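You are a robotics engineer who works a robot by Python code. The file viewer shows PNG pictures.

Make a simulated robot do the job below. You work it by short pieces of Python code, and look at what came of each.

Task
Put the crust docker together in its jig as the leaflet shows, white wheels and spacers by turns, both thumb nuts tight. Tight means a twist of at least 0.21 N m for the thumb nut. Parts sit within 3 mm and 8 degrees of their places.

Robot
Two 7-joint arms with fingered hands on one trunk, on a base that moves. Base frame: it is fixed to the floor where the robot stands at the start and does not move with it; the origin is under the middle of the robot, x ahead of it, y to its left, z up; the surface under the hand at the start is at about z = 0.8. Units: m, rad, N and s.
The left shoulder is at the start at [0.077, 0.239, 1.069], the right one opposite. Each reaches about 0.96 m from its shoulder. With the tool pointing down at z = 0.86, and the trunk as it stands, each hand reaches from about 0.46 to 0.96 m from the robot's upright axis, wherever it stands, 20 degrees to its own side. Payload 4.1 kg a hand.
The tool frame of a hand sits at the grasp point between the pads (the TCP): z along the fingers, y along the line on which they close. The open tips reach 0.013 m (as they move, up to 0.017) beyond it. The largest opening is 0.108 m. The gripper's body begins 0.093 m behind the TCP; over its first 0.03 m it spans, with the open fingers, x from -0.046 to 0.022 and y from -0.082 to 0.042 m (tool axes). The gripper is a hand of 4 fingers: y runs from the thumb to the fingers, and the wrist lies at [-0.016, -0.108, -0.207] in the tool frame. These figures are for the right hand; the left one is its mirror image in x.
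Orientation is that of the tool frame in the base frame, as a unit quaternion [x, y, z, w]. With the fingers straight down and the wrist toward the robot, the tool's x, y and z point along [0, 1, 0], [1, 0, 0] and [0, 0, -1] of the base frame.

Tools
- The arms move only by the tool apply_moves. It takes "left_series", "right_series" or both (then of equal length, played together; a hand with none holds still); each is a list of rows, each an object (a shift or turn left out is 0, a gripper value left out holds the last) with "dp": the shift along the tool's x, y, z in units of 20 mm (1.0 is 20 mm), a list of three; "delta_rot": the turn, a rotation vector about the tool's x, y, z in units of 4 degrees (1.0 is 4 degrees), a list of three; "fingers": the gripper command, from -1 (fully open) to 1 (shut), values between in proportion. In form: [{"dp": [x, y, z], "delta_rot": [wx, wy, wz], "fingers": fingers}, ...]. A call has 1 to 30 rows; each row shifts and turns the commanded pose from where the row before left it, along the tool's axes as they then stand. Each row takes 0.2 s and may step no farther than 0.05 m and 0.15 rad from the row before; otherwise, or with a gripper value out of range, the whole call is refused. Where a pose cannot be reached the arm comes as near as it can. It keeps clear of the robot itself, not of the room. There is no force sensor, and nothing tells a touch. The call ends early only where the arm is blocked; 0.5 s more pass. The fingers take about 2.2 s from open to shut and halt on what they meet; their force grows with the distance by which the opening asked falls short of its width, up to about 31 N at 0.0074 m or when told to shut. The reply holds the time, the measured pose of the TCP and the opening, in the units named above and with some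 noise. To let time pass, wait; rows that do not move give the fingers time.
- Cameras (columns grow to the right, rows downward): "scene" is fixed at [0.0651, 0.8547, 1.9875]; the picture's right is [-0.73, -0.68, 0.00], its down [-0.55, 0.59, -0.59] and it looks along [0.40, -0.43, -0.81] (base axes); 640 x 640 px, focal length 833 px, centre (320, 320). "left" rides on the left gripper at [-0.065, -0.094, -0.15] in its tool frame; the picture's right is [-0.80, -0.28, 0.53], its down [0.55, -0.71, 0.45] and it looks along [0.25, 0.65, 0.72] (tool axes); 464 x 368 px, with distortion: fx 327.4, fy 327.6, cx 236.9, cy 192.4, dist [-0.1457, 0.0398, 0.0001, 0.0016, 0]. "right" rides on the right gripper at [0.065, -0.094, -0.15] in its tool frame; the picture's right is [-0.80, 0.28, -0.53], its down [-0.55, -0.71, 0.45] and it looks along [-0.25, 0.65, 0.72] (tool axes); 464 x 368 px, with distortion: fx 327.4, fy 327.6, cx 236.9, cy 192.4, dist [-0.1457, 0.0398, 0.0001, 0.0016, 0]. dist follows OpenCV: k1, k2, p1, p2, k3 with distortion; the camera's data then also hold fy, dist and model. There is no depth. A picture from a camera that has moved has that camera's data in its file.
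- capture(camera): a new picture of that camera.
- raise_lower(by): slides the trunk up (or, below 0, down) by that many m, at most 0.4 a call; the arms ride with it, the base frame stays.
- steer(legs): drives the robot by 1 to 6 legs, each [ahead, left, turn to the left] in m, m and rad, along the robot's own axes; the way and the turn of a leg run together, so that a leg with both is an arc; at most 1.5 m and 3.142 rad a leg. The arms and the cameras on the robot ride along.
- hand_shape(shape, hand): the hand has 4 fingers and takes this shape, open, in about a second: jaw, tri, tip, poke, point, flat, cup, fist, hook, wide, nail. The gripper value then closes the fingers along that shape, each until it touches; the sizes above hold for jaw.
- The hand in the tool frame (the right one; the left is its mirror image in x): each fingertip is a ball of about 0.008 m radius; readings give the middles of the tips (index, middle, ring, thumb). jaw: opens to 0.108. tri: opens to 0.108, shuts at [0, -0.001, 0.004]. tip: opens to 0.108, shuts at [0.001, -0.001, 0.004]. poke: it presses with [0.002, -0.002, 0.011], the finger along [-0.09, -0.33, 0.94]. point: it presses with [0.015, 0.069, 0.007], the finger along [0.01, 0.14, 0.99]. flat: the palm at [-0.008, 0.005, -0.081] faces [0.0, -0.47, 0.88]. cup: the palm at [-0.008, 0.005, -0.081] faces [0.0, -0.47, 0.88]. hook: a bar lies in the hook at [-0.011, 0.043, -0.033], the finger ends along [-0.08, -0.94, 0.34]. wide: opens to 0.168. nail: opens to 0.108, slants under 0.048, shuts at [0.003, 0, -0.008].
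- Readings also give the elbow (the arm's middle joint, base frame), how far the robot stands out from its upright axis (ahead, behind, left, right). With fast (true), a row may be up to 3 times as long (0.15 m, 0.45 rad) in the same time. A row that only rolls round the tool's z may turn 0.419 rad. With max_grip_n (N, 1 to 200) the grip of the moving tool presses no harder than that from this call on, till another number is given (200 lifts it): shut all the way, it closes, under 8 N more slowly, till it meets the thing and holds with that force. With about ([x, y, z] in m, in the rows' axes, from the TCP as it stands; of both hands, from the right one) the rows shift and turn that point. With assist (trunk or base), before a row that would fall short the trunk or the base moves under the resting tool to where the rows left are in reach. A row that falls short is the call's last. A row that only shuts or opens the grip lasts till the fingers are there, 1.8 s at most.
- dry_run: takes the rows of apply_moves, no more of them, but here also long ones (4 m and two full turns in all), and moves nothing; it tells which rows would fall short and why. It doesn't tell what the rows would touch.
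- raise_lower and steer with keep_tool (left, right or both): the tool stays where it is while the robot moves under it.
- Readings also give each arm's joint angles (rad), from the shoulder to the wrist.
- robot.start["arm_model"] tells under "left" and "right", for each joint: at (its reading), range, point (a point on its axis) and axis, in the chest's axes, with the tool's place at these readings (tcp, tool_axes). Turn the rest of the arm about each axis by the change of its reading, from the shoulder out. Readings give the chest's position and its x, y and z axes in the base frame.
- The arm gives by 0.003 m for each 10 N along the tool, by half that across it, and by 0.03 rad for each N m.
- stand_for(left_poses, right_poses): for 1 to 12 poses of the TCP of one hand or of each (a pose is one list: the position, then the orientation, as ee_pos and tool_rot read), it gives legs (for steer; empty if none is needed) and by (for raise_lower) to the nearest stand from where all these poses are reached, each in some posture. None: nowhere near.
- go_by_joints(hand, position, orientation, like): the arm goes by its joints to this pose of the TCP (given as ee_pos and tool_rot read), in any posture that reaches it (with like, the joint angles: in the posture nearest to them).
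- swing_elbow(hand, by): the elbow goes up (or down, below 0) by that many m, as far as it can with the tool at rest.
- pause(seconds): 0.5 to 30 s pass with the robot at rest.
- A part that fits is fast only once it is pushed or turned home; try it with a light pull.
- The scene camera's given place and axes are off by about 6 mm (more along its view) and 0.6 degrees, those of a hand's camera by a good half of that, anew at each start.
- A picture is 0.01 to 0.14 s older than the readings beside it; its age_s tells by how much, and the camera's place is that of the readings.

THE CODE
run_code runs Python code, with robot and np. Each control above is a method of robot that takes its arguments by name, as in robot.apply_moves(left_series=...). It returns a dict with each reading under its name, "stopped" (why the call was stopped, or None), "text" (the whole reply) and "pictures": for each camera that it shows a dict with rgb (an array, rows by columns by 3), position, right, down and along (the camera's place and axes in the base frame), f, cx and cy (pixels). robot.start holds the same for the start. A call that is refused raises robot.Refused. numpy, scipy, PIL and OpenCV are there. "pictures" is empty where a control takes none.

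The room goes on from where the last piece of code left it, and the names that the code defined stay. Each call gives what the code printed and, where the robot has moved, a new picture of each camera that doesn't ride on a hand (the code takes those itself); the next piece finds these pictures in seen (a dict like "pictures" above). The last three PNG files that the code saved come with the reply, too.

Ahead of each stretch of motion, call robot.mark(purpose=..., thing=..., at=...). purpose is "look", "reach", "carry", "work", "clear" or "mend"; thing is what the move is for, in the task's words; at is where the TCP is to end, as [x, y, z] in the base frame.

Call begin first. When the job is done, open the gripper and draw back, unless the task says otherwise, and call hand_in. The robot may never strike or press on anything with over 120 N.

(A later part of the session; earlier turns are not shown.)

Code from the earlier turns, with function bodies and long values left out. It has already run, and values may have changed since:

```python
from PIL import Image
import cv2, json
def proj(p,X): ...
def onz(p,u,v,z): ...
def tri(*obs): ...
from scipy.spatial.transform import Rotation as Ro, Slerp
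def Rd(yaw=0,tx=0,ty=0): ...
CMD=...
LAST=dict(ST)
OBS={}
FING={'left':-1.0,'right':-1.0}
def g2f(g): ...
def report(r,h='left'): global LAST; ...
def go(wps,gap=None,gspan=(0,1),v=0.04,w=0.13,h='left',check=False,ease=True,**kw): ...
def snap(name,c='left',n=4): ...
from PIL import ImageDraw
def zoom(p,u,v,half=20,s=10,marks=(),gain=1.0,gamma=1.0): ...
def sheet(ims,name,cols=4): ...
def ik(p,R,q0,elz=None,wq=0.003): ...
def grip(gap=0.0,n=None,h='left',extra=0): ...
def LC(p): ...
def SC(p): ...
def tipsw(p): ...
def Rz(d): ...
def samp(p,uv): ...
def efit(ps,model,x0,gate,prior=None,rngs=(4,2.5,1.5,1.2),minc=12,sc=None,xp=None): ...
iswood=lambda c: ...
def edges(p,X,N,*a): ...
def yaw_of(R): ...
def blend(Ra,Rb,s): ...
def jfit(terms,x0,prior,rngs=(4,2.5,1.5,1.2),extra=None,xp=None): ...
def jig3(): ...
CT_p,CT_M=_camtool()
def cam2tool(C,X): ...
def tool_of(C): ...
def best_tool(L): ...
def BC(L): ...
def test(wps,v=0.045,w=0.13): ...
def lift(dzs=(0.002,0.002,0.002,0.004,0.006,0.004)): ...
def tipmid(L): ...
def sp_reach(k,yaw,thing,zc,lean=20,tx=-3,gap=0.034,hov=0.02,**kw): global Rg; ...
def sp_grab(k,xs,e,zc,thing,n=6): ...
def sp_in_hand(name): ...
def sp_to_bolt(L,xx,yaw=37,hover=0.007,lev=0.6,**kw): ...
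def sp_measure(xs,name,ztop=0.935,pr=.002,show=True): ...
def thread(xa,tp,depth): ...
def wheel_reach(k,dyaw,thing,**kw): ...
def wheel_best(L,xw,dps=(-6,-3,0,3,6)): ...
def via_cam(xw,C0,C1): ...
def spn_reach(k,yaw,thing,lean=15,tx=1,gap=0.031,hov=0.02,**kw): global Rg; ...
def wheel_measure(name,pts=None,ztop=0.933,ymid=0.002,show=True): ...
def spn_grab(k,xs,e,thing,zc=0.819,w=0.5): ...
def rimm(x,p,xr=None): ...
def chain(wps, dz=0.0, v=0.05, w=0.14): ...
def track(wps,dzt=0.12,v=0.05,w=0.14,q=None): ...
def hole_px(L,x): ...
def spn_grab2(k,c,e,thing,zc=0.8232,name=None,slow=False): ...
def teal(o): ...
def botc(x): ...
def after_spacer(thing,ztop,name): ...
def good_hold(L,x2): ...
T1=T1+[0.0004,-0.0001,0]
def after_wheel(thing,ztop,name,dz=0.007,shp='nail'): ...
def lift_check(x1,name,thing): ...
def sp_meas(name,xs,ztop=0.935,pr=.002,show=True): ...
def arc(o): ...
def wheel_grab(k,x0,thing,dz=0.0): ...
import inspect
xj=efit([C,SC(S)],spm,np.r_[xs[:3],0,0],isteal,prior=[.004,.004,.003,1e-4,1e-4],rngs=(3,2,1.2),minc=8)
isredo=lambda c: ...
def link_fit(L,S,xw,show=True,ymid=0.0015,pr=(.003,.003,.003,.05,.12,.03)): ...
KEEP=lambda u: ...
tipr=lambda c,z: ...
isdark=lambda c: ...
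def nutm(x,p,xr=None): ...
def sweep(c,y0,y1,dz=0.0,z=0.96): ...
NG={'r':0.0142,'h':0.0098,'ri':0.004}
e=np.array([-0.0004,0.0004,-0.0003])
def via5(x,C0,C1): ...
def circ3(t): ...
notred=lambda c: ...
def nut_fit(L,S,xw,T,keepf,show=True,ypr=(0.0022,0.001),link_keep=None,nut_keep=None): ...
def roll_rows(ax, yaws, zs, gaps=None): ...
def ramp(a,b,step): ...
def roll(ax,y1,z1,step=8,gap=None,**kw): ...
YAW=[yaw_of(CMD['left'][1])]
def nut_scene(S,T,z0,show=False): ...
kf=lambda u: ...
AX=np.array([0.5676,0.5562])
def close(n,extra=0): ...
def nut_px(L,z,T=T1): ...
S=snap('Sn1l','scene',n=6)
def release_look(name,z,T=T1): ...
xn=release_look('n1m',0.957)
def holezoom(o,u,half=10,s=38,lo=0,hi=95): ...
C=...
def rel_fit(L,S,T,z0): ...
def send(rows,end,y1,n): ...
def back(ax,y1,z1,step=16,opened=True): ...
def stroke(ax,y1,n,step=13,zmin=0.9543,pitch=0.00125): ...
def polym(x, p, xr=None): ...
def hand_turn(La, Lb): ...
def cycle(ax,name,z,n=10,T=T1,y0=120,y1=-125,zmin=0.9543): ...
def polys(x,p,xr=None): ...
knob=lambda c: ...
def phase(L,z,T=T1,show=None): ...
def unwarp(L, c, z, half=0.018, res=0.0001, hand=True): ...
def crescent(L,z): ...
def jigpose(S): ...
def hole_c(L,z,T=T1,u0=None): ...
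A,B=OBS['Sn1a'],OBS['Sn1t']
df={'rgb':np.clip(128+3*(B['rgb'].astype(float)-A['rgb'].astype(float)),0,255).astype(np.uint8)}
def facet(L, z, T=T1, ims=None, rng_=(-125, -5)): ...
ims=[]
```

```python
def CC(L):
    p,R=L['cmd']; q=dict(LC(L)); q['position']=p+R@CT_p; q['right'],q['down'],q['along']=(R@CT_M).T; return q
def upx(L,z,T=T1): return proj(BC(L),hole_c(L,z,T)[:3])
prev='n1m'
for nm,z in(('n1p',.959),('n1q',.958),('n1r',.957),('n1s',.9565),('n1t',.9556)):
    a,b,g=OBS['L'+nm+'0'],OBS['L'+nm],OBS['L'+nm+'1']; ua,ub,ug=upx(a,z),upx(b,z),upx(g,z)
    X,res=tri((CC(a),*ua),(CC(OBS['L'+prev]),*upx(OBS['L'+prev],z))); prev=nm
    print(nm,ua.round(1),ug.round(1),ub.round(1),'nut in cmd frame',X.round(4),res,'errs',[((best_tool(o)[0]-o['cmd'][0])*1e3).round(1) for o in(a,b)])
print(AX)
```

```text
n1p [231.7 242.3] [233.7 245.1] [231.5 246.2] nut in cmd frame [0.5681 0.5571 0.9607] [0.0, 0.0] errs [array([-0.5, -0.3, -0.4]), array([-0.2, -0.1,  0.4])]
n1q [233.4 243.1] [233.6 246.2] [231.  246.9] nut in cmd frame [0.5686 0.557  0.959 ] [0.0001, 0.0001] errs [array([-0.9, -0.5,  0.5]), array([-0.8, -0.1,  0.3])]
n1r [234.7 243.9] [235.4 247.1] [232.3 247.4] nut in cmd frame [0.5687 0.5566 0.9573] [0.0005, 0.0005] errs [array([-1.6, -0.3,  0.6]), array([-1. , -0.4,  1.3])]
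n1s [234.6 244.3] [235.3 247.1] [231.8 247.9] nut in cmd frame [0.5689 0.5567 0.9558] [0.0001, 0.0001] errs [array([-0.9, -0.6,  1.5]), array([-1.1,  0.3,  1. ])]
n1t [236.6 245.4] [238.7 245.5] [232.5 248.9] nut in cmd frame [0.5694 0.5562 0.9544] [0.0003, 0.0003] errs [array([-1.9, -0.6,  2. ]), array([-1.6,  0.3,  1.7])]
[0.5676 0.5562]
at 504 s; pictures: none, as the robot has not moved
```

```python
CMD['left'][0]=CMD['left'][0]+[-0.0018,0.0001,0.0022]
back(AX,-50,0.9545,step=15)
L0=snap('Ln1u0'); ims=[]; print('open',upx(L0,.9556).round(1),facet(L0,.9556,ims=ims,rng_=(-20,95)))
close(18); L1=snap('Ln1u1'); print('shut',upx(L1,.9556).round(1),facet(L1,.9556,ims=ims,rng_=(-20,95)))
def nudge_turn(ax,dy,name,z,T=T1,ims=None,step=6):
    y1=YAW[0]+dy; y0=YAW[0]; z0=CMD['left'][0][2]; s=ramp(y0,y1,step); rows,end=roll_rows(ax,y0+dy*s,z0+0*s)
    r=robot.apply_moves(left_series=rows); CMD['left']=end; YAW[0]=y1; report(r); print('  ',r['left_fingertips'])
    L=snap('L'+name); S=snap('S'+name,'scene'); print('  yaw',y1,upx(L,z,T).round(1),facet(L,z,T,ims=ims,rng_=(-20,95)))
    a,b=[cv2.cvtColor(o['rgb'].astype(np.uint8),cv2.COLOR_RGB2GRAY).astype(np.float32)[482:530,185:255] for o in(OBS['Sn1a'],S)]
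    print('  jig corner shift px',np.round(cv2.phaseCorrelate(a,b,cv2.createHanningWindow((70,48),cv2.CV_32F))[0],2))
    return L
L2=nudge_turn(AX,-15,'n1u2',.9556,ims=ims)
sheet(ims,'a.png')
```

```text
t 505.2 left pos [0.5664 0.5578 0.9556] err mm [-0.2 -0.3  1.1] rot err deg [ 0.04 -0.11  0.5 ] gap 0.0391 stopped None
open [232.7 247.4] (3.0, 13.5, 0.2)
t 506.5 left pos [0.5661 0.5575 0.9558] err mm [-0.5 -0.6  1.3] rot err deg [ 0.01 -0.36  0.24] gap 0.0211 stopped None
   [[-0.0091, 0.0177, 0.0046], [0.0105, 0.0179, 0.0036], [0.0277, -0.0074, -0.0646], [0.0011, -0.0196, 0.0023]]
shut [233.8 247.2] (24.7, 5.0, 0.21)
t 507.8 left pos [0.5673 0.5577 0.9547] err mm [ 0.2 -0.6  0.2] rot err deg [-0.24 -0.52  0.65] gap 0.0209 stopped None
   [[-0.0091, 0.0177, 0.0046], [0.0105, 0.0179, 0.0036], [0.0272, -0.0045, -0.071], [0.0011, -0.0196, 0.0023]]
  yaw -65 [233.4 246.9] (29.2, 25.0, 0.228)
  jig corner shift px [-0.06 -0.02]
at 508 s; pictures: scene, a.png
```

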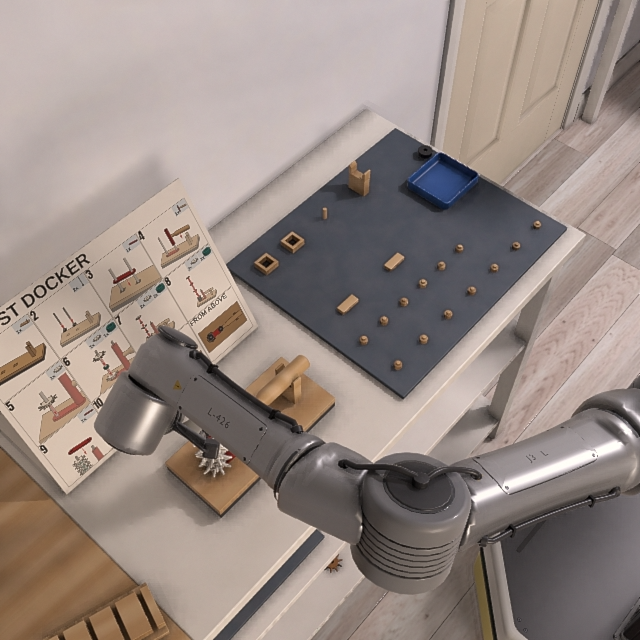

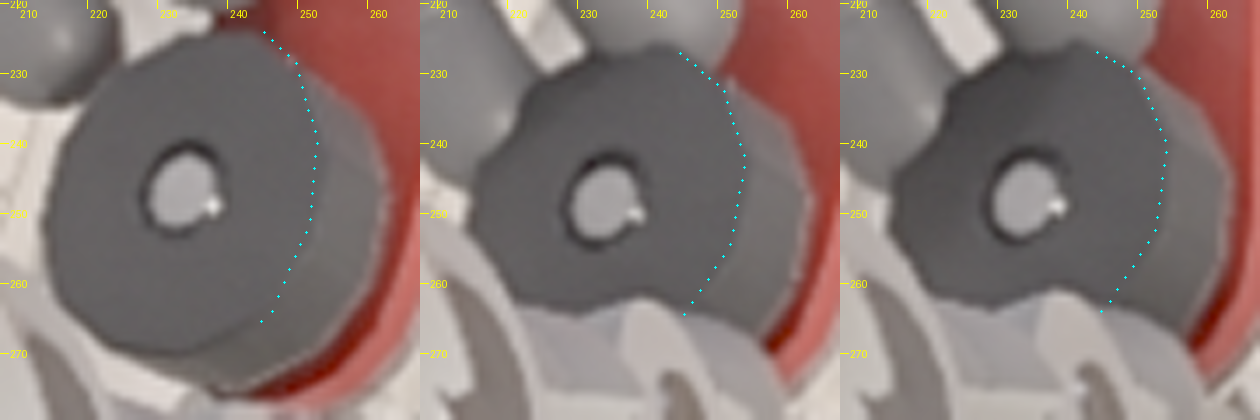

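```python
from scipy.ndimage import gaussian_filter1d as g1
def facet2(L,z,T=T1,ims=None,rng_=(-5,75)):
    # the same from the knob's lower outline against what lies behind it
    C=BC(L); x=hole_c(L,z,T); yw=yaw_of(best_tool(L)[1]); v=C['position']-x[:3]; a0=np.degrees(np.arctan2(v[1],v[0])); c=x[:3]-[0,0,NG['h']]
    th=a0+np.arange(rng_[0],rng_[1],1.0); rr=np.arange(0.0125,0.0166,0.00005); U=np.stack([np.cos(np.radians(th)),np.sin(np.radians(th)),0*th],1)
    P=samp(L,proj(C,c+rr[None,:,None]*U[:,None])); G=np.linalg.norm(g1(P,4,axis=1,order=1),axis=2); k=G[:,8:-8].argmax(1)+8; w=G[np.arange(len(k)),k]; w=np.clip(w/np.median(w),0,1.3)
    r=np.array([ (np.clip(G[i,k[i]-8:k[i]+9]-0.6*G[i,k[i]],0,None)*rr[k[i]-8:k[i]+9]).sum()/np.clip(G[i,k[i]-8:k[i]+9]-0.6*G[i,k[i]],0,None).sum() for i in range(len(k))])*1e3
    best=None; t=np.radians(th-a0)
    for ph in np.arange(0,30,0.5):
        m=14.0/np.cos(np.radians((th-ph+15)%30-15)); A=np.stack([np.ones_like(t),np.cos(t),np.sin(t)],1); ww=w.copy()
        for it in range(3):
            cc=np.linalg.lstsq(A*ww[:,None],(r-m)*ww,rcond=None)[0]; e=r-m-A@cc; ww=w/np.sqrt(1+(e/0.15)**2)
        cost=np.sum(w*np.minimum(e**2,0.09))/w.sum()
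        if best is None or cost<best[0]: best=(cost,ph,m+A@cc)
    if ims is not None: ims.append(zoom(L,240,250,30,7,gamma=.5,marks=[proj(C,c+best[2][:,None]*1e-3*U)[::4]]))
    return round(float((best[1]-yw)%30),1),float(best[1]),round(float(best[0]**.5),3)
src=inspect.getsource(nudge_turn).replace("facet(L,z,T,ims=ims,rng_=(-20,95))","facet(L,z,T,rng_=(-20,95)),facet2(L,z,T,ims=ims)"); exec(src)
ims=[]
for k in('Ln1t','Ln1u0','Ln1u1','Ln1u2'): print(k,facet2(OBS[k],.9556,ims=ims))
L3=nudge_turn(AX,-15,'n1u3',.9556,ims=ims)
L4=nudge_turn(AX,-15,'n1u4',.9556,ims=ims)
sheet(ims,'a.png',cols=3)
```

```text
Ln1t (20.8, 16.0, 0.214)
Ln1u0 (25.0, 5.5, 0.106)
Ln1u1 (24.7, 5.0, 0.103)
Ln1u2 (0.7, 26.5, 0.125)
t 509.1 left pos [0.5674 0.558  0.9546] err mm [-0.2 -0.3  0.1] rot err deg [-0.32 -0.26  1.02] gap 0.021 stopped None
   [[-0.0091, 0.0177, 0.0046], [0.0101, 0.0174, 0.0042], [0.0272, -0.0045, -0.071], [0.0011, -0.0196, 0.0023]]
  yaw -80 [234.6 246.1] (4.5, 15.5, 0.267) (16.5, 27.5, 0.195)
  jig corner shift px [-0.04  0.05]
t 510.4 left pos [0.5684 0.558  0.9552] err mm [ 0.2 -0.3  0.7] rot err deg [-0.24 -0.22  1.1 ] gap 0.021 stopped None
   [[-0.0091, 0.0181, 0.0055], [0.0098, 0.0138, 0.0036], [0.0272, -0.0045, -0.071], [0.0011, -0.0196, 0.0023]]
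  yaw -95 [238.5 244.7] (24.5, 20.5, 0.223) (8.5, 4.5, 0.209)
  jig corner shift px [0.05 0.02]
at 510 s; pictures: scene, a.png
```

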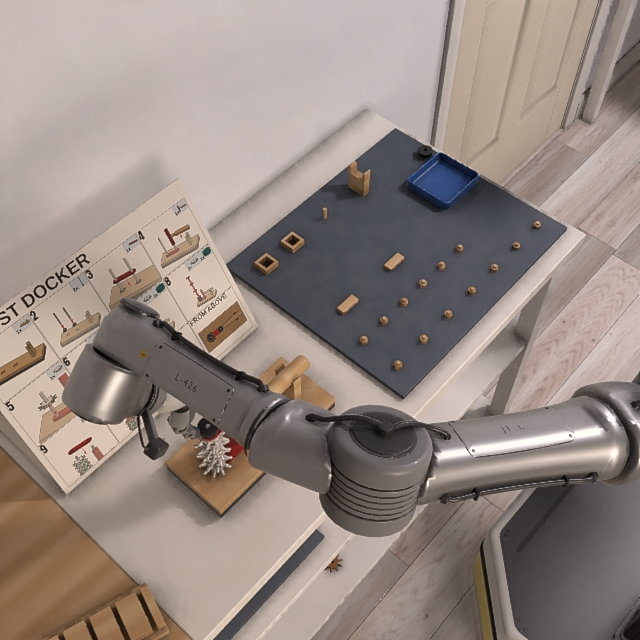

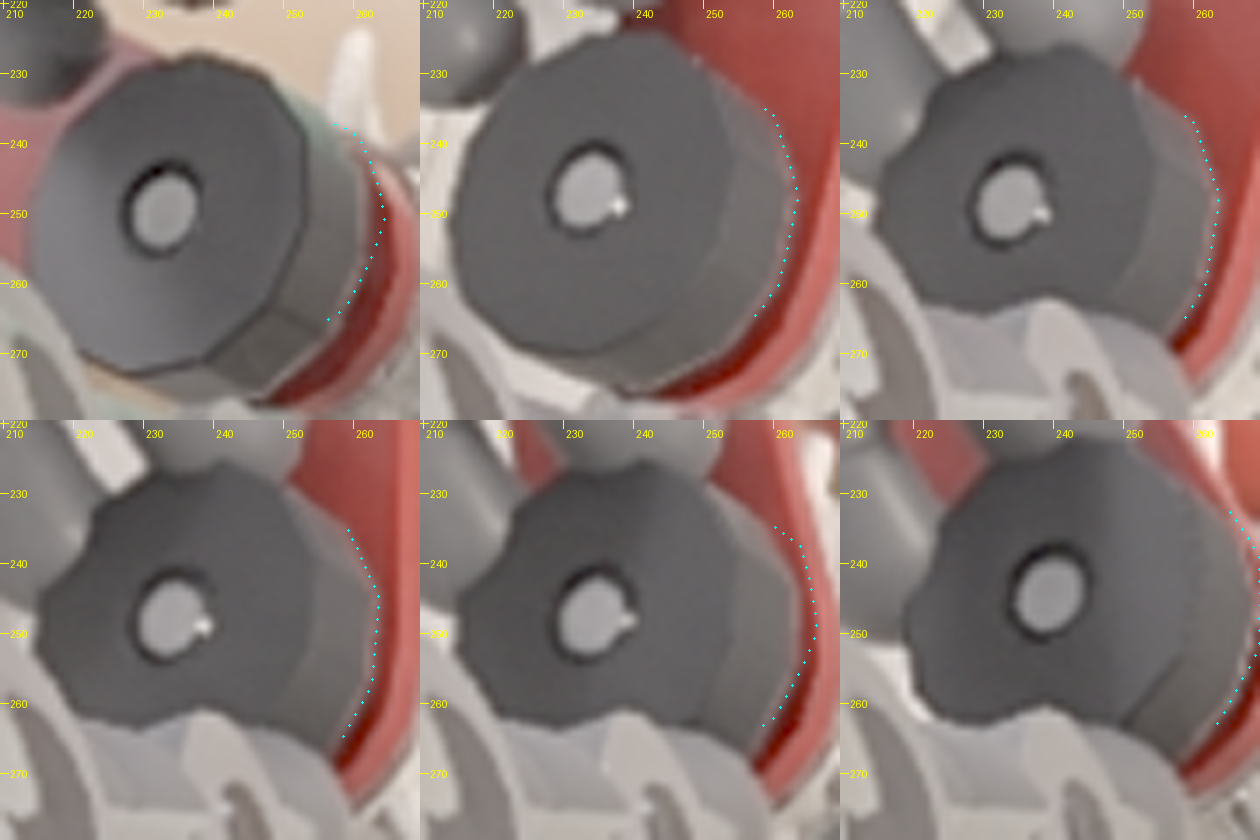

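```python
grip(0.039,n=30)
L5=snap('Ln1u5'); S5=snap('Sn1u5','scene',n=6)
xx,k,rms=hand_turn(L4,L5); print('spring-back deg',np.degrees(xx[:3]).round(2),'mm',(xx[3:]*1e3).round(1),k,round(rms,2))
print('joints',np.round(np.array(L5['rd']['left_joint angles'])-L4['rd']['left_joint angles'],3))
ims=[]; print(upx(L5,.9556).round(1),facet(L5,.9556,ims=ims,rng_=(-20,95)),facet2(L5,.9556,ims=ims))
def yaw_true(L):
    # the hand's true yaw error against its command, from the jig's and the link's edges
    C0=CC(L); t=L['cmd'][0]; J=jig3()
    def camf(x):
        q=dict(C0); Q=Ro.from_rotvec(x[3:6]).as_matrix(); q['position']=t+Q@(C0['position']-t)+x[:3]
        for k in('right','down','along'): q[k]=Q@C0[k]
        return q
    x=jfit([(camf,lambda x,p:J,iswood,10,0.4)],np.zeros(6),[.002]*3+[.006,.006,.03],rngs=(6,4,2,1.2)); return np.degrees(x[3:]).round(2),(x[:3]*1e3).round(1),jfit.n,jfit.rms
for k in('n1u0','n1u1','n1u2','n1u3','n1u4','n1u5'): print(k,yaw_true(OBS['L'+k]),round(yaw_of(best_tool(OBS['L'+k])[1])-yaw_of(OBS['L'+k]['cmd'][1]),2))
sheet(ims+[zoom(S5,212,430,30,7,gamma=.7)],'a.png')
```

```text
t 511.8 left pos [0.5676 0.5588 0.9561] err mm [-0.6  0.5  1.6] rot err deg [-0.12 -0.22  0.41] gap 0.0381 stopped None
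  tips [[-0.0084, 0.0282, 0.0052], [0.0092, 0.027, 0.0035], [0.0268, -0.0082, -0.0609], [0.0021, -0.0279, 0.003]]
spring-back deg [ 0.01  0.23 -0.47] mm [-0.7  0.6 -0.9] 115 0.3
joints [-0.001 -0.004  0.004 -0.009 -0.004 -0.011 -0.008]
[231.4 246.1] (26.6, 22.0, 0.156) (23.1, 18.5, 0.173)
n1u0 (array([ 0.06, -0.06,  0.38]), array([0.6, 0.1, 0.4]), [56], [0.13]) 0.47
n1u1 (array([ 0.05, -0.09,  0.11]), array([ 1.1, -0.1,  0.7]), [62], [0.12]) 0.26
n1u2 (array([-0.18, -0.16,  0.49]), array([1.6, 0.3, 0.9]), [60], [0.2]) 0.75
n1u3 (array([-0.1 , -0.07, -0.58]), array([ 0.4, -0.2,  0.2]), [51], [0.43]) 0.99
n1u4 (array([-0.16, -0.16, -1.4 ]), array([ 1.4, -1.4,  0.9]), [43], [0.55]) 1.03
n1u5 (array([-0.09, -0.12, -2.  ]), array([ 0.9, -0.6,  0.5]), [37], [0.5]) 0.4
at 512 s; pictures: scene, a.png
```

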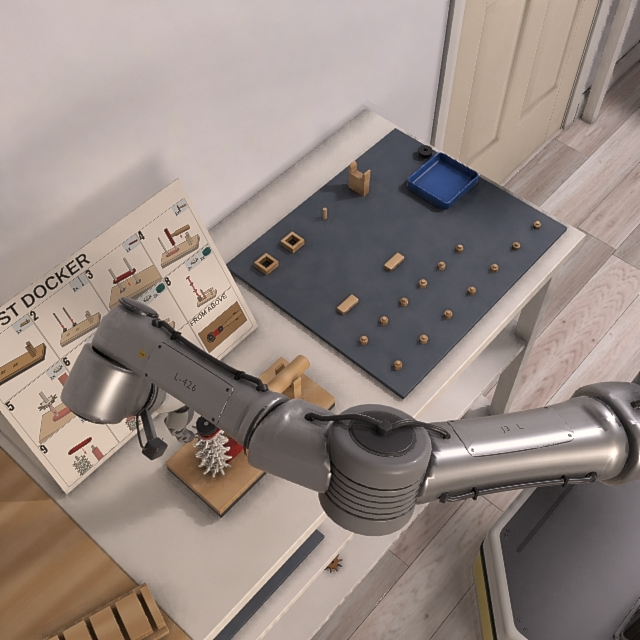

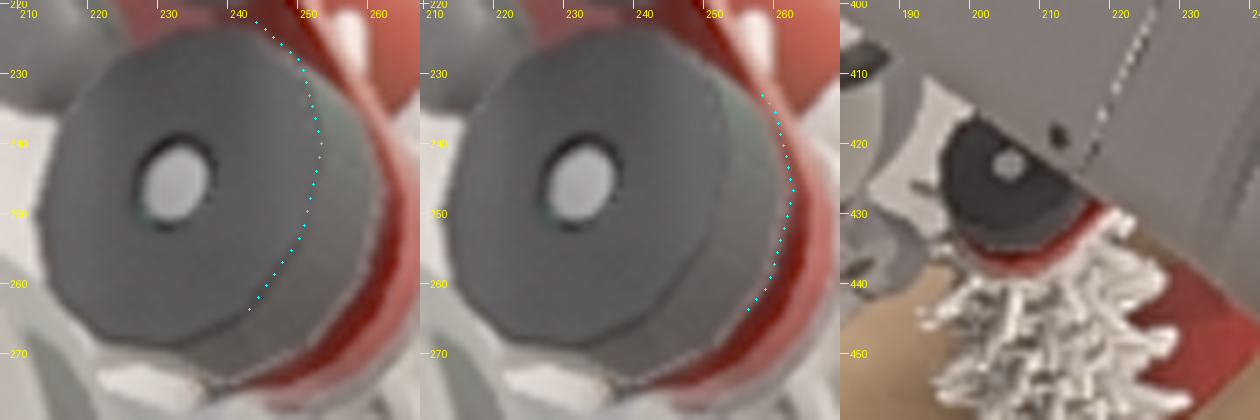

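```python
ims=[]
for k in('n1t','n1u0','n1u1','n1u2','n1u3','n1u4','n1u5'):
    L=OBS['L'+k]; x=hole_c(L,.9556,u0=None); w=unwarp(L,x,.9556,half=0.024,res=0.0001,hand=False)
    g=w.mean(-1); im=np.clip((w-45)/90,0,1); I=Image.fromarray((255*im).astype(np.uint8)); d=ImageDraw.Draw(I); d.text((5,5),k,fill='yellow')
    for a in range(0,360,30):
        c,s=np.cos(np.radians(a)),np.sin(np.radians(a)); d.line([240-s*120,240-c*120,240-s*130,240-c*130],fill='cyan')
    ims.append(I)
sheet(ims,'a.png',cols=4)
```

```text
at 512 s; pictures: a.png
```

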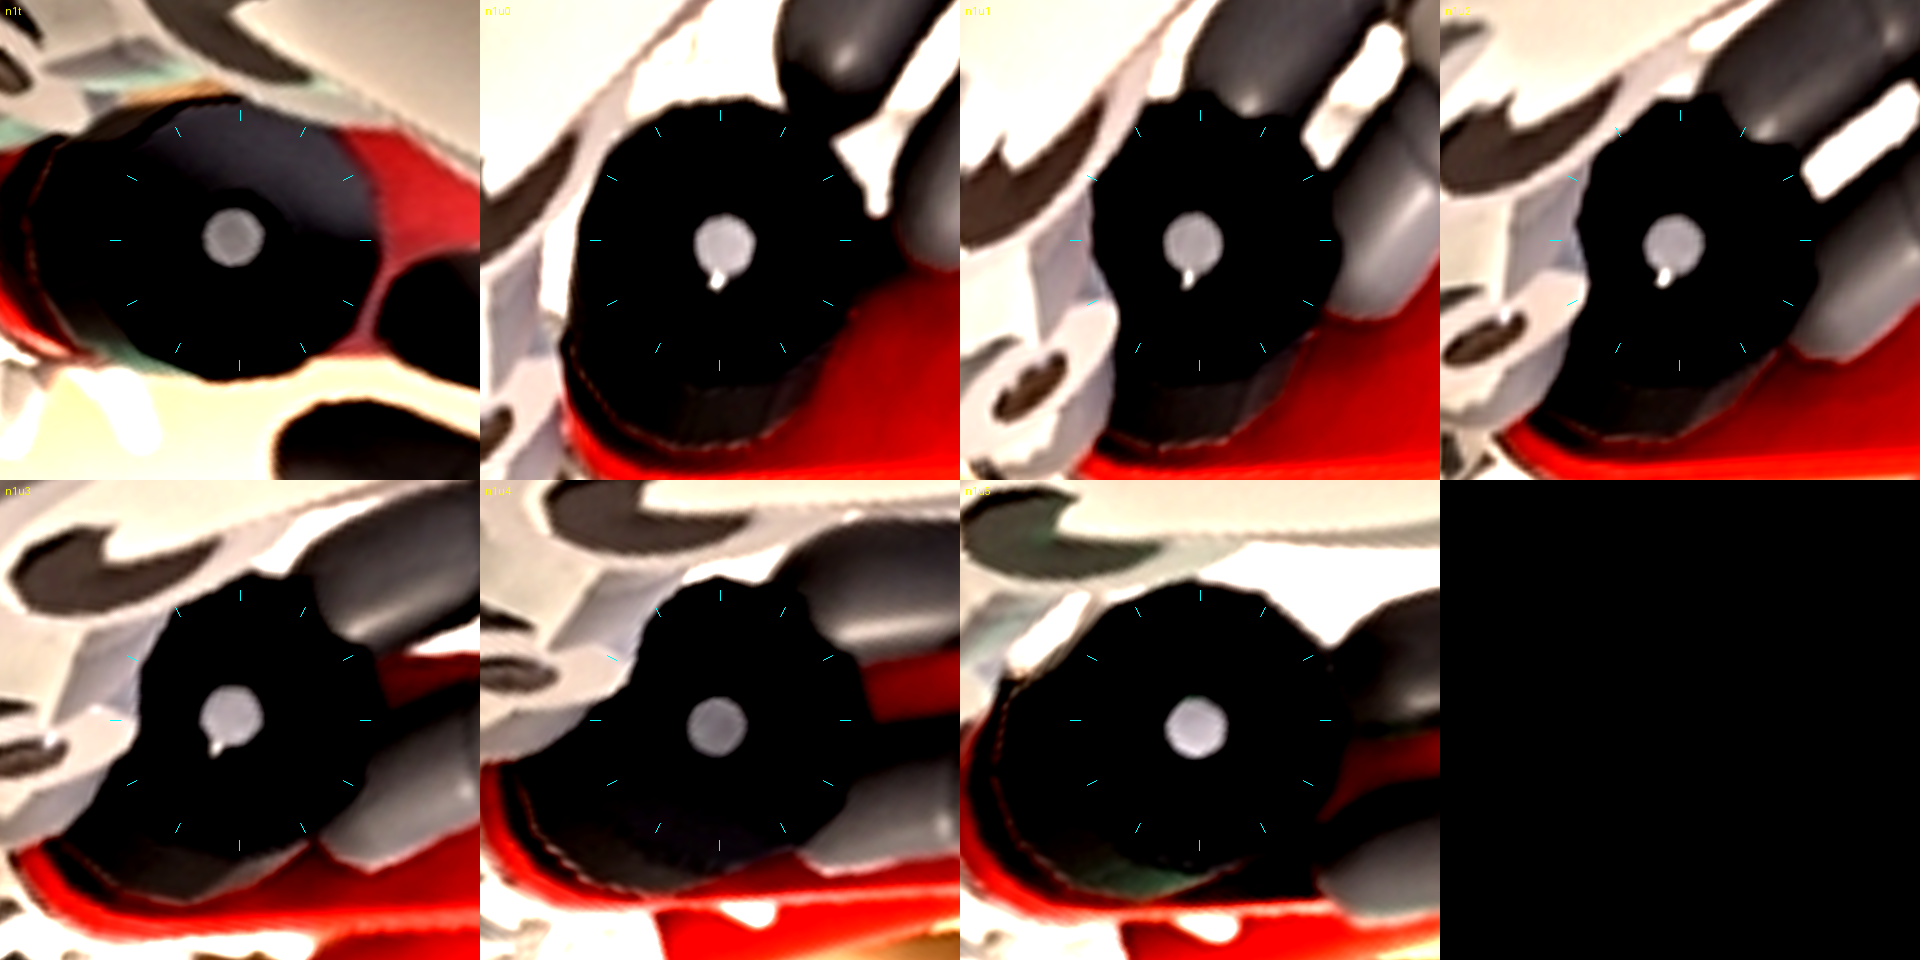

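```python
N1=np.array([0.7668,-0.2065,0.8255])
robot.mark(purpose='reach',thing='thumb nut 2',at=[N1[0],N1[1],0.825])
Rg=Rd(-88,-1,0); p0,R0=CMD['left']
way=[(np.r_[p0[:2],0.988],R0),(np.array([0.59,0.44,1.0]),blend(R0,Rg,0.25)),(np.array([0.69,0.08,0.955]),blend(R0,Rg,0.7)),(np.r_[N1[:2]+[-0.004,0.012],0.878],Rg),(np.r_[N1[:2],0.855],Rg)]
print(test(way),chain(way+[(np.r_[N1[:2],0.824],Rg)]),track(way,dzt=0.03)[-1].round(2))
go(way,gap=0.043,gspan=(0.3,0.8),v=0.045,w=0.13,check=True,max_grip_n=30); print(LAST['left_joint angles'],LAST['left_fingertips'])
L=snap('Ln2a'); S=snap('Sn2a','scene',n=6); C=BC(L); edges.inner=True
xn=efit([C],nutm,np.r_[N1,0,0],isdark,prior=[.005,.005,1e-6,1e-5,1e-5],rngs=(5,3,2,1.2),minc=4); e=L['cmd'][0]-best_tool(L)[0]; print('nut',xn[:3],efit.rms,efit.n,'cmd-best',(e*1e3).round(1))
xj=efit([C,SC(OBS['Sall6'])],nutm,xn,isdark,prior=[.005,.005,.004,1e-5,1e-5],rngs=(3,2,1.2),minc=4); print('joint',xj[:3],efit.rms,efit.n)
sheet([zoom(L,260,260,70,6,gamma=.6,marks=[proj(C,nutm(xn,C)[0])]),zoom(S,225,415,35,12,gamma=.8)],'a.png')
```

```text
(24, 'left hand would fall short: row 22, 23, 24 (row 22: the arm is stretched; short by 0.029 m and 0.0 rad; no clear posture reaches the last pose from here; it does with the') left hand would fall short: row 4, 5, 6 (row 4: the arm is stretched; short by 0.044 m and 0.0 rad; no clear posture reaches the last pose f [ 1.56 -0.1  -0.84  0.37  1.58 -1.05 -0.93]
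Traceback (most recent call last):
  File "code253", line 6, in <module>
    go(way,gap=0.043,gspan=(0.3,0.8),v=0.045,w=0.13,check=True,max_grip_n=30); print(LAST['left_joint angles'],LAST['left_fingertips'])
    ~~^^^^^^^^^^^^^^^^^^^^^^^^^^^^^^^^^^^^^^^^^^^^^^^^^^^^^^^^^^^^^^^^^^^^^^^
  File "code8", line 40, in go
    assert 'every row is in reach' in d['text'],d['text']
           ^^^^^^^^^^^^^^^^^^^^^^^^^^^^^^^^^^^^
AssertionError: left hand would fall short: row 22, 23, 24 (row 22: the arm is stretched; short by 0.028 m and 0.0 rad; no clear posture reaches the last pose from here; it does with the base 0.1 m ahead and 0.0 to the left; it does with the tool turned by [0.017, -0.524, 0.0] rad about the base axes; with assist the robot looks for a place from which the rows are in reach)
left fingertips at the last pose, as now bent (base frame): [[0.764, -0.233, 0.851], [0.782, -0.231, 0.852], [0.798, -0.195, 0.916], [0.772, -0.177, 0.852]]
at 512 s; pictures: scene
```

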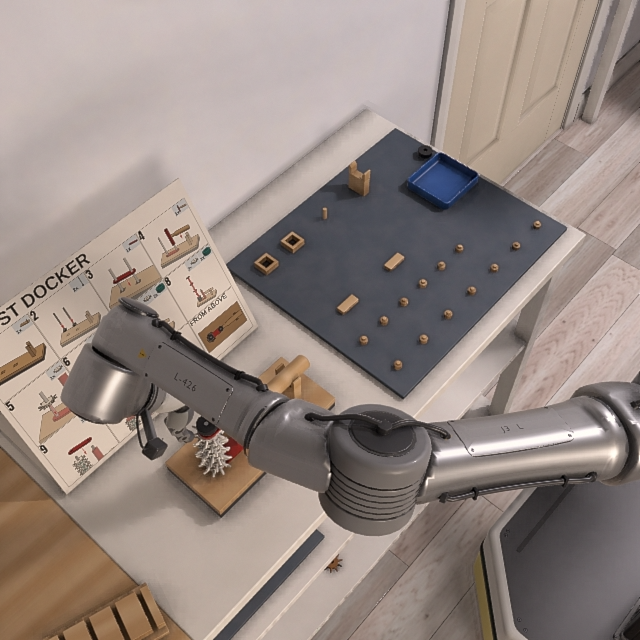

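```python
Sa=OBS['Sall6']; Da=SC(Sa)
for z in(0.830,0.834): print(z,[onz(Da,u,v,z).round(4)[:2].tolist() for u,v in[(436,153.3),(422,165.2),(409,176.7)]])
print('rim height',[(z,proj(Da,np.r_[onz(Da,445,202,z)[:2],0.8115]).round(1).tolist()) for z in(0.828,0.831,0.834)])
q0=np.array([1.56,0.0,-1.5,0.8,1.58,-1.05,-0.9])
for tz in(0.03,-0.04):
  for yw in(-65,-70,-75,-80):
    out=[]
    for ln in(0,5,8,11,14,18):
        q,e_,el=ik(np.r_[N1[:2],0.8245-tz],Rd(yw,-1,ln),q0); out.append('%d:%.0fmm/%.2f'%(ln,e_*1e3,q[3]))
    print(tz,yw,out)
for yw,ln in[(-70,8),(-70,11),(-75,11),(-75,14),(-80,14)]:
    Rg=Rd(yw,-1,ln); way=[(np.r_[p0[:2],0.988],R0),(np.array([0.59,0.44,1.0]),blend(R0,Rg,0.25)),(np.array([0.69,0.08,0.955]),blend(R0,Rg,0.7)),(np.r_[N1[:2]+[-0.004,0.012],0.878],Rg),(np.r_[N1[:2],0.855],Rg)]
    print(yw,ln,chain(way+[(np.r_[N1[:2],0.823],Rg)])[:110])
```

```text
0.83 [[0.7417, -0.2098], [0.7411, -0.1642], [0.7398, -0.1219]]
0.834 [[0.7394, -0.2061], [0.7388, -0.1607], [0.7374, -0.1185]]
rim height [(0.828, [444.0, 208.0]), (0.831, [443.8, 209.0]), (0.834, [443.6, 210.1])]
0.03 -65 ['0:0mm/0.37', '5:0mm/0.71', '8:0mm/0.80', '11:0mm/0.86', '14:0mm/0.91', '18:0mm/0.96']
0.03 -70 ['0:1mm/0.37', '5:0mm/0.59', '8:0mm/0.73', '11:0mm/0.82', '14:0mm/0.89', '18:0mm/0.96']
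0.03 -75 ['0:3mm/0.37', '5:0mm/0.37', '8:0mm/0.61', '11:0mm/0.75', '14:0mm/0.85', '18:0mm/0.94']
0.03 -80 ['0:4mm/0.37', '5:2mm/0.37', '8:0mm/0.37', '11:0mm/0.65', '14:0mm/0.78', '18:0mm/0.90']
-0.04 -65 ['0:0mm/0.60', '5:0mm/0.79', '8:0mm/0.87', '11:0mm/0.93', '14:0mm/0.98', '18:0mm/1.03']
-0.04 -70 ['0:0mm/0.37', '5:0mm/0.69', '8:0mm/0.80', '11:0mm/0.88', '14:0mm/0.95', '18:0mm/1.02']
-0.04 -75 ['0:2mm/0.37', '5:0mm/0.54', '8:0mm/0.71', '11:0mm/0.82', '14:0mm/0.91', '18:0mm/1.00']
-0.04 -80 ['0:3mm/0.37', '5:1mm/0.37', '8:0mm/0.58', '11:0mm/0.74', '14:0mm/0.85', '18:0mm/0.96']
-70 8 every row is in reach
-70 11 every row is in reach
-75 11 every row is in reach
-75 14 every row is in reach
-80 14 every row is in reach
at 512 s; pictures: scene
```

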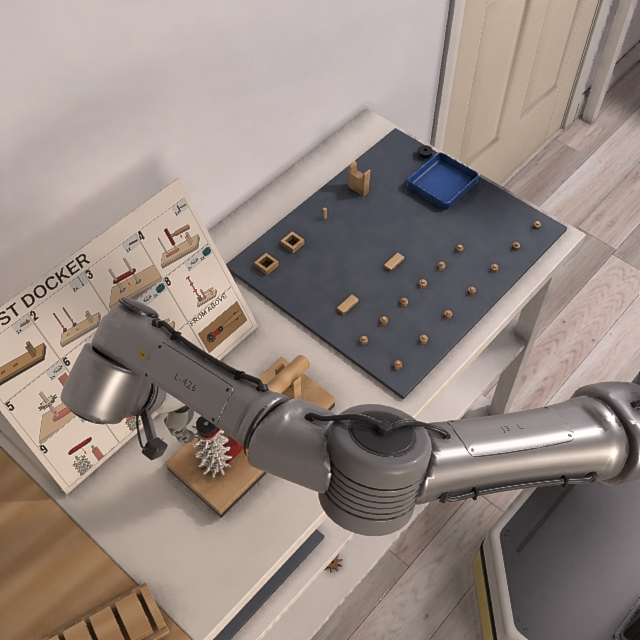

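```python
Rg=Rd(-78,-1,11.5); p0,R0=CMD['left']
way=[(np.r_[p0[:2],0.988],R0),(np.array([0.59,0.44,1.0]),blend(R0,Rg,0.25)),(np.array([0.69,0.08,0.955]),blend(R0,Rg,0.75)),(np.r_[N1[:2]+[-0.004,0.012],0.876],Rg),(np.r_[N1[:2],0.853],Rg)]
print(chain(way+[(np.r_[N1[:2]+[0.002,-0.002],0.822],Rg)])[:110])
go(way,v=0.045,w=0.13,check=True,max_grip_n=30); print(LAST['left_joint angles'],LAST['left_fingertips'])
L=snap('Ln2a'); S=snap('Sn2a','scene',n=6); C=BC(L); edges.inner=True
xn=efit([C],nutm,np.r_[N1,0,0],isdark,prior=[.005,.005,1e-6,1e-5,1e-5],rngs=(5,3,2,1.2),minc=4); e=L['cmd'][0]-best_tool(L)[0]; print('nut',xn[:3],efit.rms,efit.n,'cmd-best',(e*1e3).round(1))
xj=efit([C,SC(OBS['Sall6'])],nutm,xn,isdark,prior=[.005,.005,.004,1e-5,1e-5],rngs=(3,2,1.2),minc=4); print('joint',xj[:3],efit.rms,efit.n)
sheet([zoom(L,270,270,70,6,gamma=.6,marks=[proj(C,nutm(xn,C)[0])]),zoom(S,225,415,35,12,gamma=.8)],'a.png')
```

```text
every row is in reach
t 517.5 left pos [ 0.7733 -0.206   0.8518] err mm [ 6.5  0.5 -1.2] rot err deg [ 0.37 -0.13  0.14] gap 0.0387 stopped None
[1.758, 0.047, -1.775, 0.693, 2.276, -0.648, -0.656] [[-0.0082, 0.0272, 0.0054], [0.0092, 0.027, 0.0035], [0.0267, -0.0071, -0.06], [0.0021, -0.0279, 0.003]]
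nut [ 0.7671 -0.2074  0.8255] 0.21 [64] cmd-best [-4.1 -0.3  0.6]
joint [ 0.7658 -0.2062  0.8275] 0.22 [65, 67]
at 518 s; pictures: scene, a.png
```

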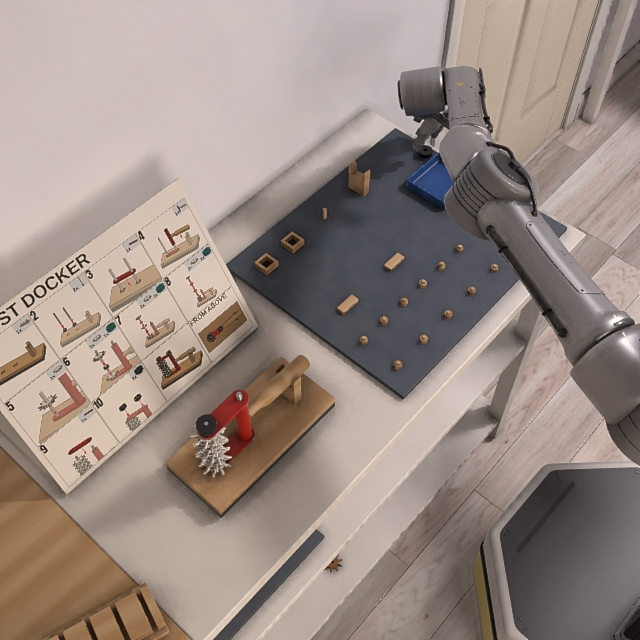

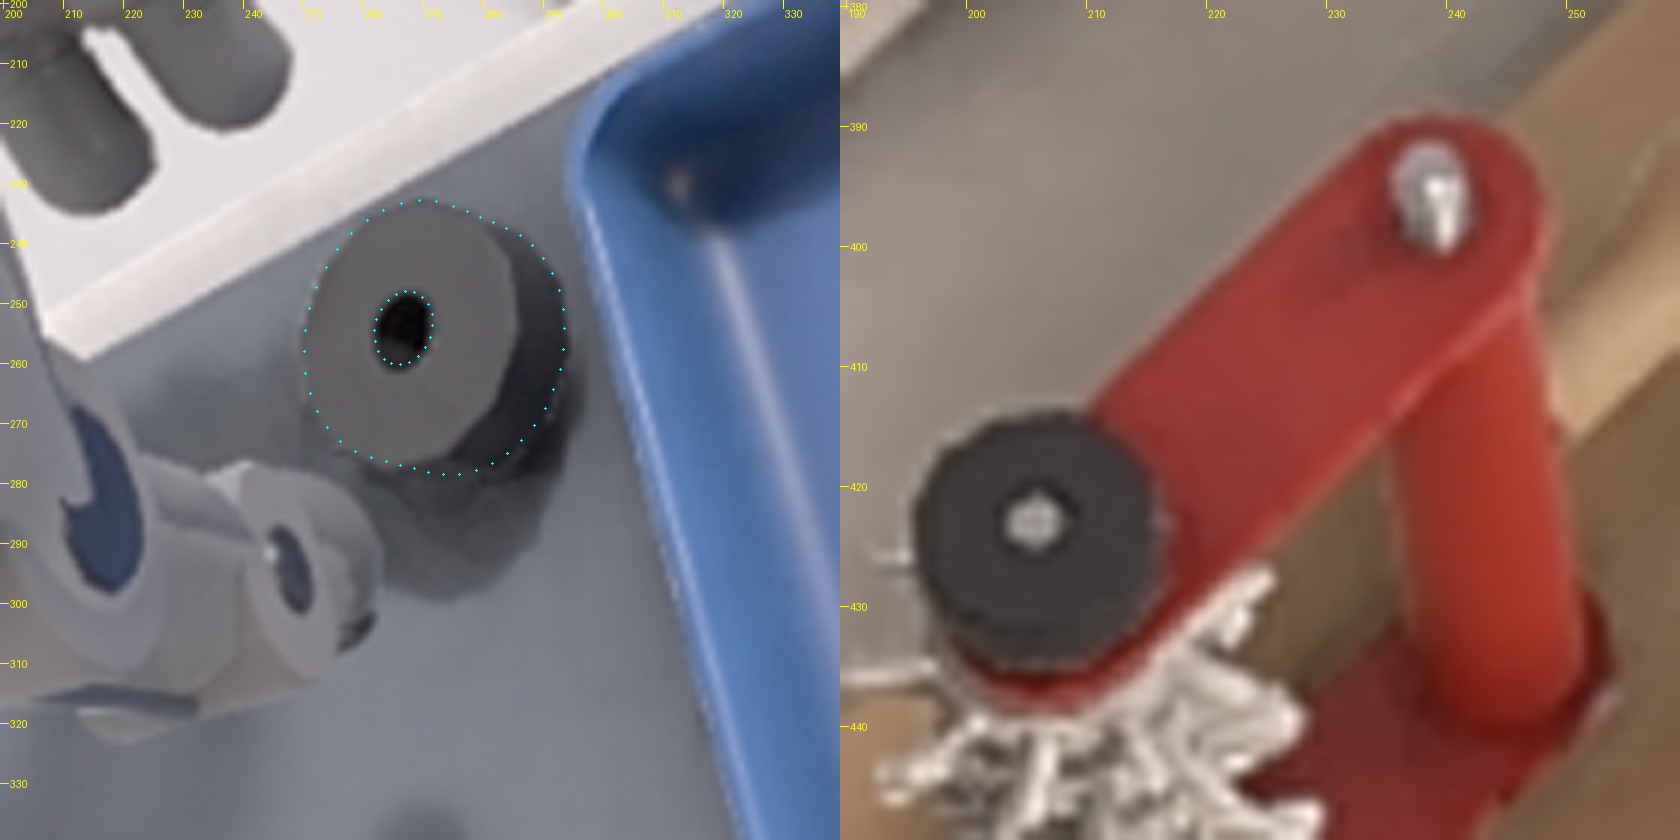

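```python
pc,_=tool_of(LC(L)); pe=np.array(L['rd']['left_ee_pos']); OFF=0.45*(pc-L['cmd'][0])+0.55*(pe-L['cmd'][0]); print('offset',(OFF*1e3).round(1),((pc-L['cmd'][0])*1e3).round(1))
def osnap(name,off):
    L=snap(name); L['cmd']=[L['cmd'][0]+off,L['cmd'][1]]; return L
L['cmd']=[L['cmd'][0]+OFF,L['cmd'][1]]; C=BC(L)
xj=efit([C,SC(OBS['Sall6'])],nutm,xn,isdark,prior=[.005,.005,.004,1e-5,1e-5],rngs=(3,2,1.2),minc=4); print('joint',xj[:3],efit.rms,efit.n)
for z in(0.8235,0.8255,0.8275):
    x=efit([C],nutm,np.r_[xj[:2],z,0,0],isdark,prior=[.005,.005,1e-6,1e-5,1e-5],rngs=(5,3,2,1.2),minc=4); print(z,x[:3],efit.rms,'rim outer',[onz(C,u,v,z+0.0055)[:2].round(4).tolist() for u,v in[(295.5,238),(307,280),(322,335)]])
xf=efit([C],nutm,np.r_[xj[:3],0,0],isdark,prior=[.005,.005,.01,1e-5,1e-5],rngs=(3,2,1.2),minc=4); print('free',xf[:3],efit.rms)
L1a=OBS['Ln1a']; print('same free fit on nut 1',efit([BC(L1a)],nutm,np.r_[0.6001,0.1762,0.8258,0,0],isdark,prior=[.005,.005,.01,1e-5,1e-5],rngs=(3,2,1.2),minc=4)[:3],
  'joint',efit([BC(L1a),SC(OBS['Sall6'])],nutm,np.r_[0.6001,0.1762,0.8258,0,0],isdark,prior=[.005,.005,.004,1e-5,1e-5],rngs=(3,2,1.2),minc=4)[:3])
```

```text
offset [ 5.7  0.4 -0.8] [ 4.6  0.4 -0.2]
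joint [ 0.7667 -0.2054  0.8284] 0.24 [66, 70]
0.8235 [ 0.77   -0.2083  0.8235] 0.28 rim outer [[0.7434, -0.2067], [0.7427, -0.18], [0.7418, -0.1497]]
0.8255 [ 0.7687 -0.2071  0.8255] 0.22 rim outer [[0.7423, -0.2056], [0.7416, -0.1793], [0.7407, -0.1494]]
0.8275 [ 0.7673 -0.206   0.8275] 0.18 rim outer [[0.7412, -0.2046], [0.7405, -0.1786], [0.7396, -0.1491]]
free [ 0.7665 -0.2053  0.8288] 0.18
same free fit on nut 1 [0.5988 0.1786 0.83  ] joint [0.5987 0.1788 0.8303]
at 518 s; pictures: none, as the robot has not moved
```

```python
top=np.array([0.7694,-0.2078,0.8243]); Mt=np.array([-0.0002,0.0010,0.0037]); pg=top-[0,0,0.0042]-Rg@Mt-OFF
Xt=Mt+Rg.T@np.array([0,0,0.0042]); print('want in tool',(Xt*1e3).round(1),'px',proj(C,best_tool(L)[0]+best_tool(L)[1]@Xt).round(1))
go([(pg+[0,0,0.013],Rg),(pg,Rg)],v=0.008,check=True)
L=osnap('Ln2b',OFF); C=BC(L); edges.inner=True; print(LAST['left_fingertips'])
x0=efit([C],nutm,np.r_[top,0,0],isdark,prior=[.005,.005,1e-6,1e-5,1e-5],rngs=(5,3,2,1.2),minc=4); print('nut',x0[:3],efit.rms,efit.n,'in tool',(cam2tool(C,x0[:3])*1e3).round(1),'px',proj(C,x0[:3]))
sheet([zoom(L,245,265,70,7,gamma=.6,marks=[proj(C,nutm(x0,C)[0])]+list(proj(C,np.array(tipsw(L))[[0,1,3]])))],'a.png')
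```

```text
want in tool [ 0.6  1.1 -0.4] px [232.4 247.7]
t 519.0 left pos [ 0.7675 -0.206   0.8245] err mm [ 4.5  1.3 -0. ] rot err deg [ 0.37 -0.13  0.14] gap 0.0387 stopped None
[[-0.0082, 0.0272, 0.0054], [0.0092, 0.027, 0.0035], [0.0267, -0.0071, -0.06], [0.0021, -0.0279, 0.003]]
nut [ 0.7688 -0.2074  0.8243] 0.26 [60] in tool [1.  1.2 0.1] px [232.341  248.1054]
at 519 s; pictures: scene, a.png
```

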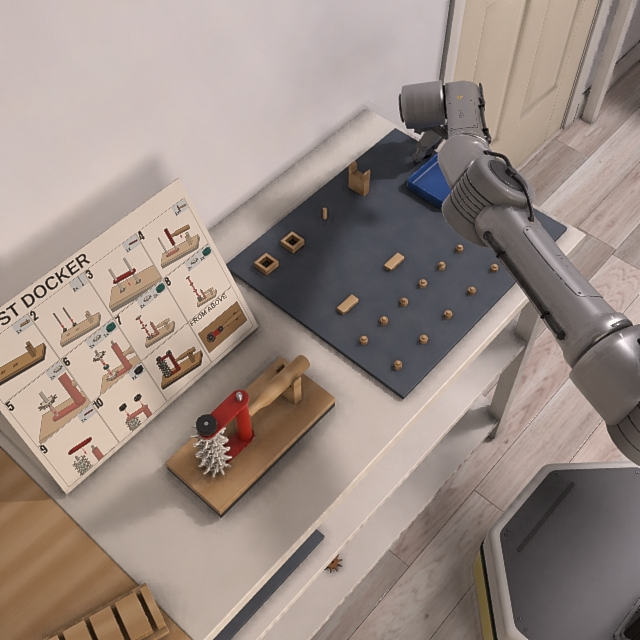

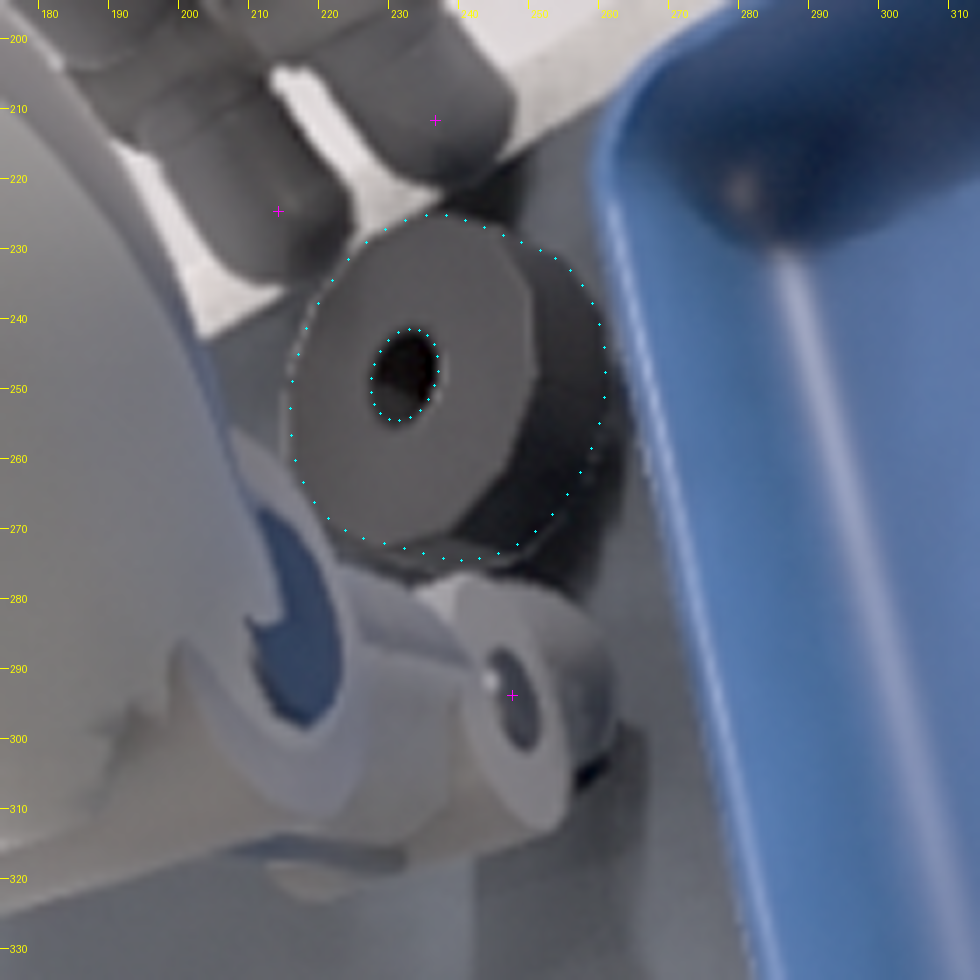

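```python
r=robot.apply_moves(left_series=[{'fingers':g2f(0.012)},{}],max_grip_n=12); FING['left']=g2f(0.012); report(r); print(r['left_fingertips'])
L1=osnap('Ln2c',OFF); C1=BC(L1)
x1=efit([C1],nutm,x0,isdark,prior=[.005,.005,1e-6,.05,.05],rngs=(3,2,1.2),minc=4); print('nut',x1[:3],np.degrees(x1[3:]),efit.rms,efit.n,'in tool',(cam2tool(C1,x1[:3])*1e3).round(1),'px',proj(C1,x1[:3]))
assert r['left_finger_gap']>0.015
robot.mark(purpose='carry',thing='thumb nut 2',at=[0.5693,0.4912,0.965])
lift((0.004,0.008,0.012,0.010))
L=osnap('Ln2d',OFF); C=BC(L); xs=via5(x1,C1,C); S=snap('Sn2d','scene')
x2=efit([C],nutm,xs,isdark,prior=[.003,.003,1e-6,.1,.1],rngs=(3,2,1.2),minc=4); print('nut',x2[:3],np.degrees(x2[3:]),efit.rms,efit.n,'in tool',(cam2tool(C,x2[:3])*1e3).round(1),'px',proj(C,x2[:3]),LAST['left_fingertips'])
sheet([zoom(L1,232,250,40,9,gamma=.6,marks=[proj(C1,nutm(x1,C1)[0])]),zoom(L,232,250,40,9,gamma=.6,marks=[proj(C,nutm(x2,C)[0])])],'a.png')
sheet([zoom(o,430,185,35,9,gamma=.7) for o in(OBS['Sall6'],S)],'b.png')
```

```text
t 520.5 left pos [ 0.7677 -0.2077  0.8245] err mm [ 4.7 -0.4 -0. ] rot err deg [ 0.23 -0.15  0.36] gap 0.0287 stopped None
[[-0.0099, 0.0231, 0.0054], [0.0091, 0.0214, 0.0032], [0.0275, -0.007, -0.0661], [-0.0005, -0.017, 0.001]]
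nut [ 0.768  -0.2083  0.8243] [-0.0956 -7.8535] 0.52 [22] in tool [-0.1  0.5 -0.2] px [233.8554 247.921 ]
t 521.8 left pos [ 0.7672 -0.2057  0.8577] err mm [ 4.2  1.6 -0.8] rot err deg [ 0.24 -0.15  0.24] gap 0.0246 stopped None
  tips [-0.0097, 0.0197, 0.005] [0.0009, -0.0195, 0.0019]
nut [ 0.7669 -0.2086  0.8586] [ 2.1202 -6.5474] 0.36 [51] in tool [-1.3  2.2 -0.5] px [234.5015 244.5944] [[-0.0097, 0.0197, 0.005], [0.0088, 0.0195, 0.0038], [0.027, -0.0042, -0.071], [0.0009, -0.0195, 0.0019]]
at 522 s; pictures: scene, a.png, b.png
```

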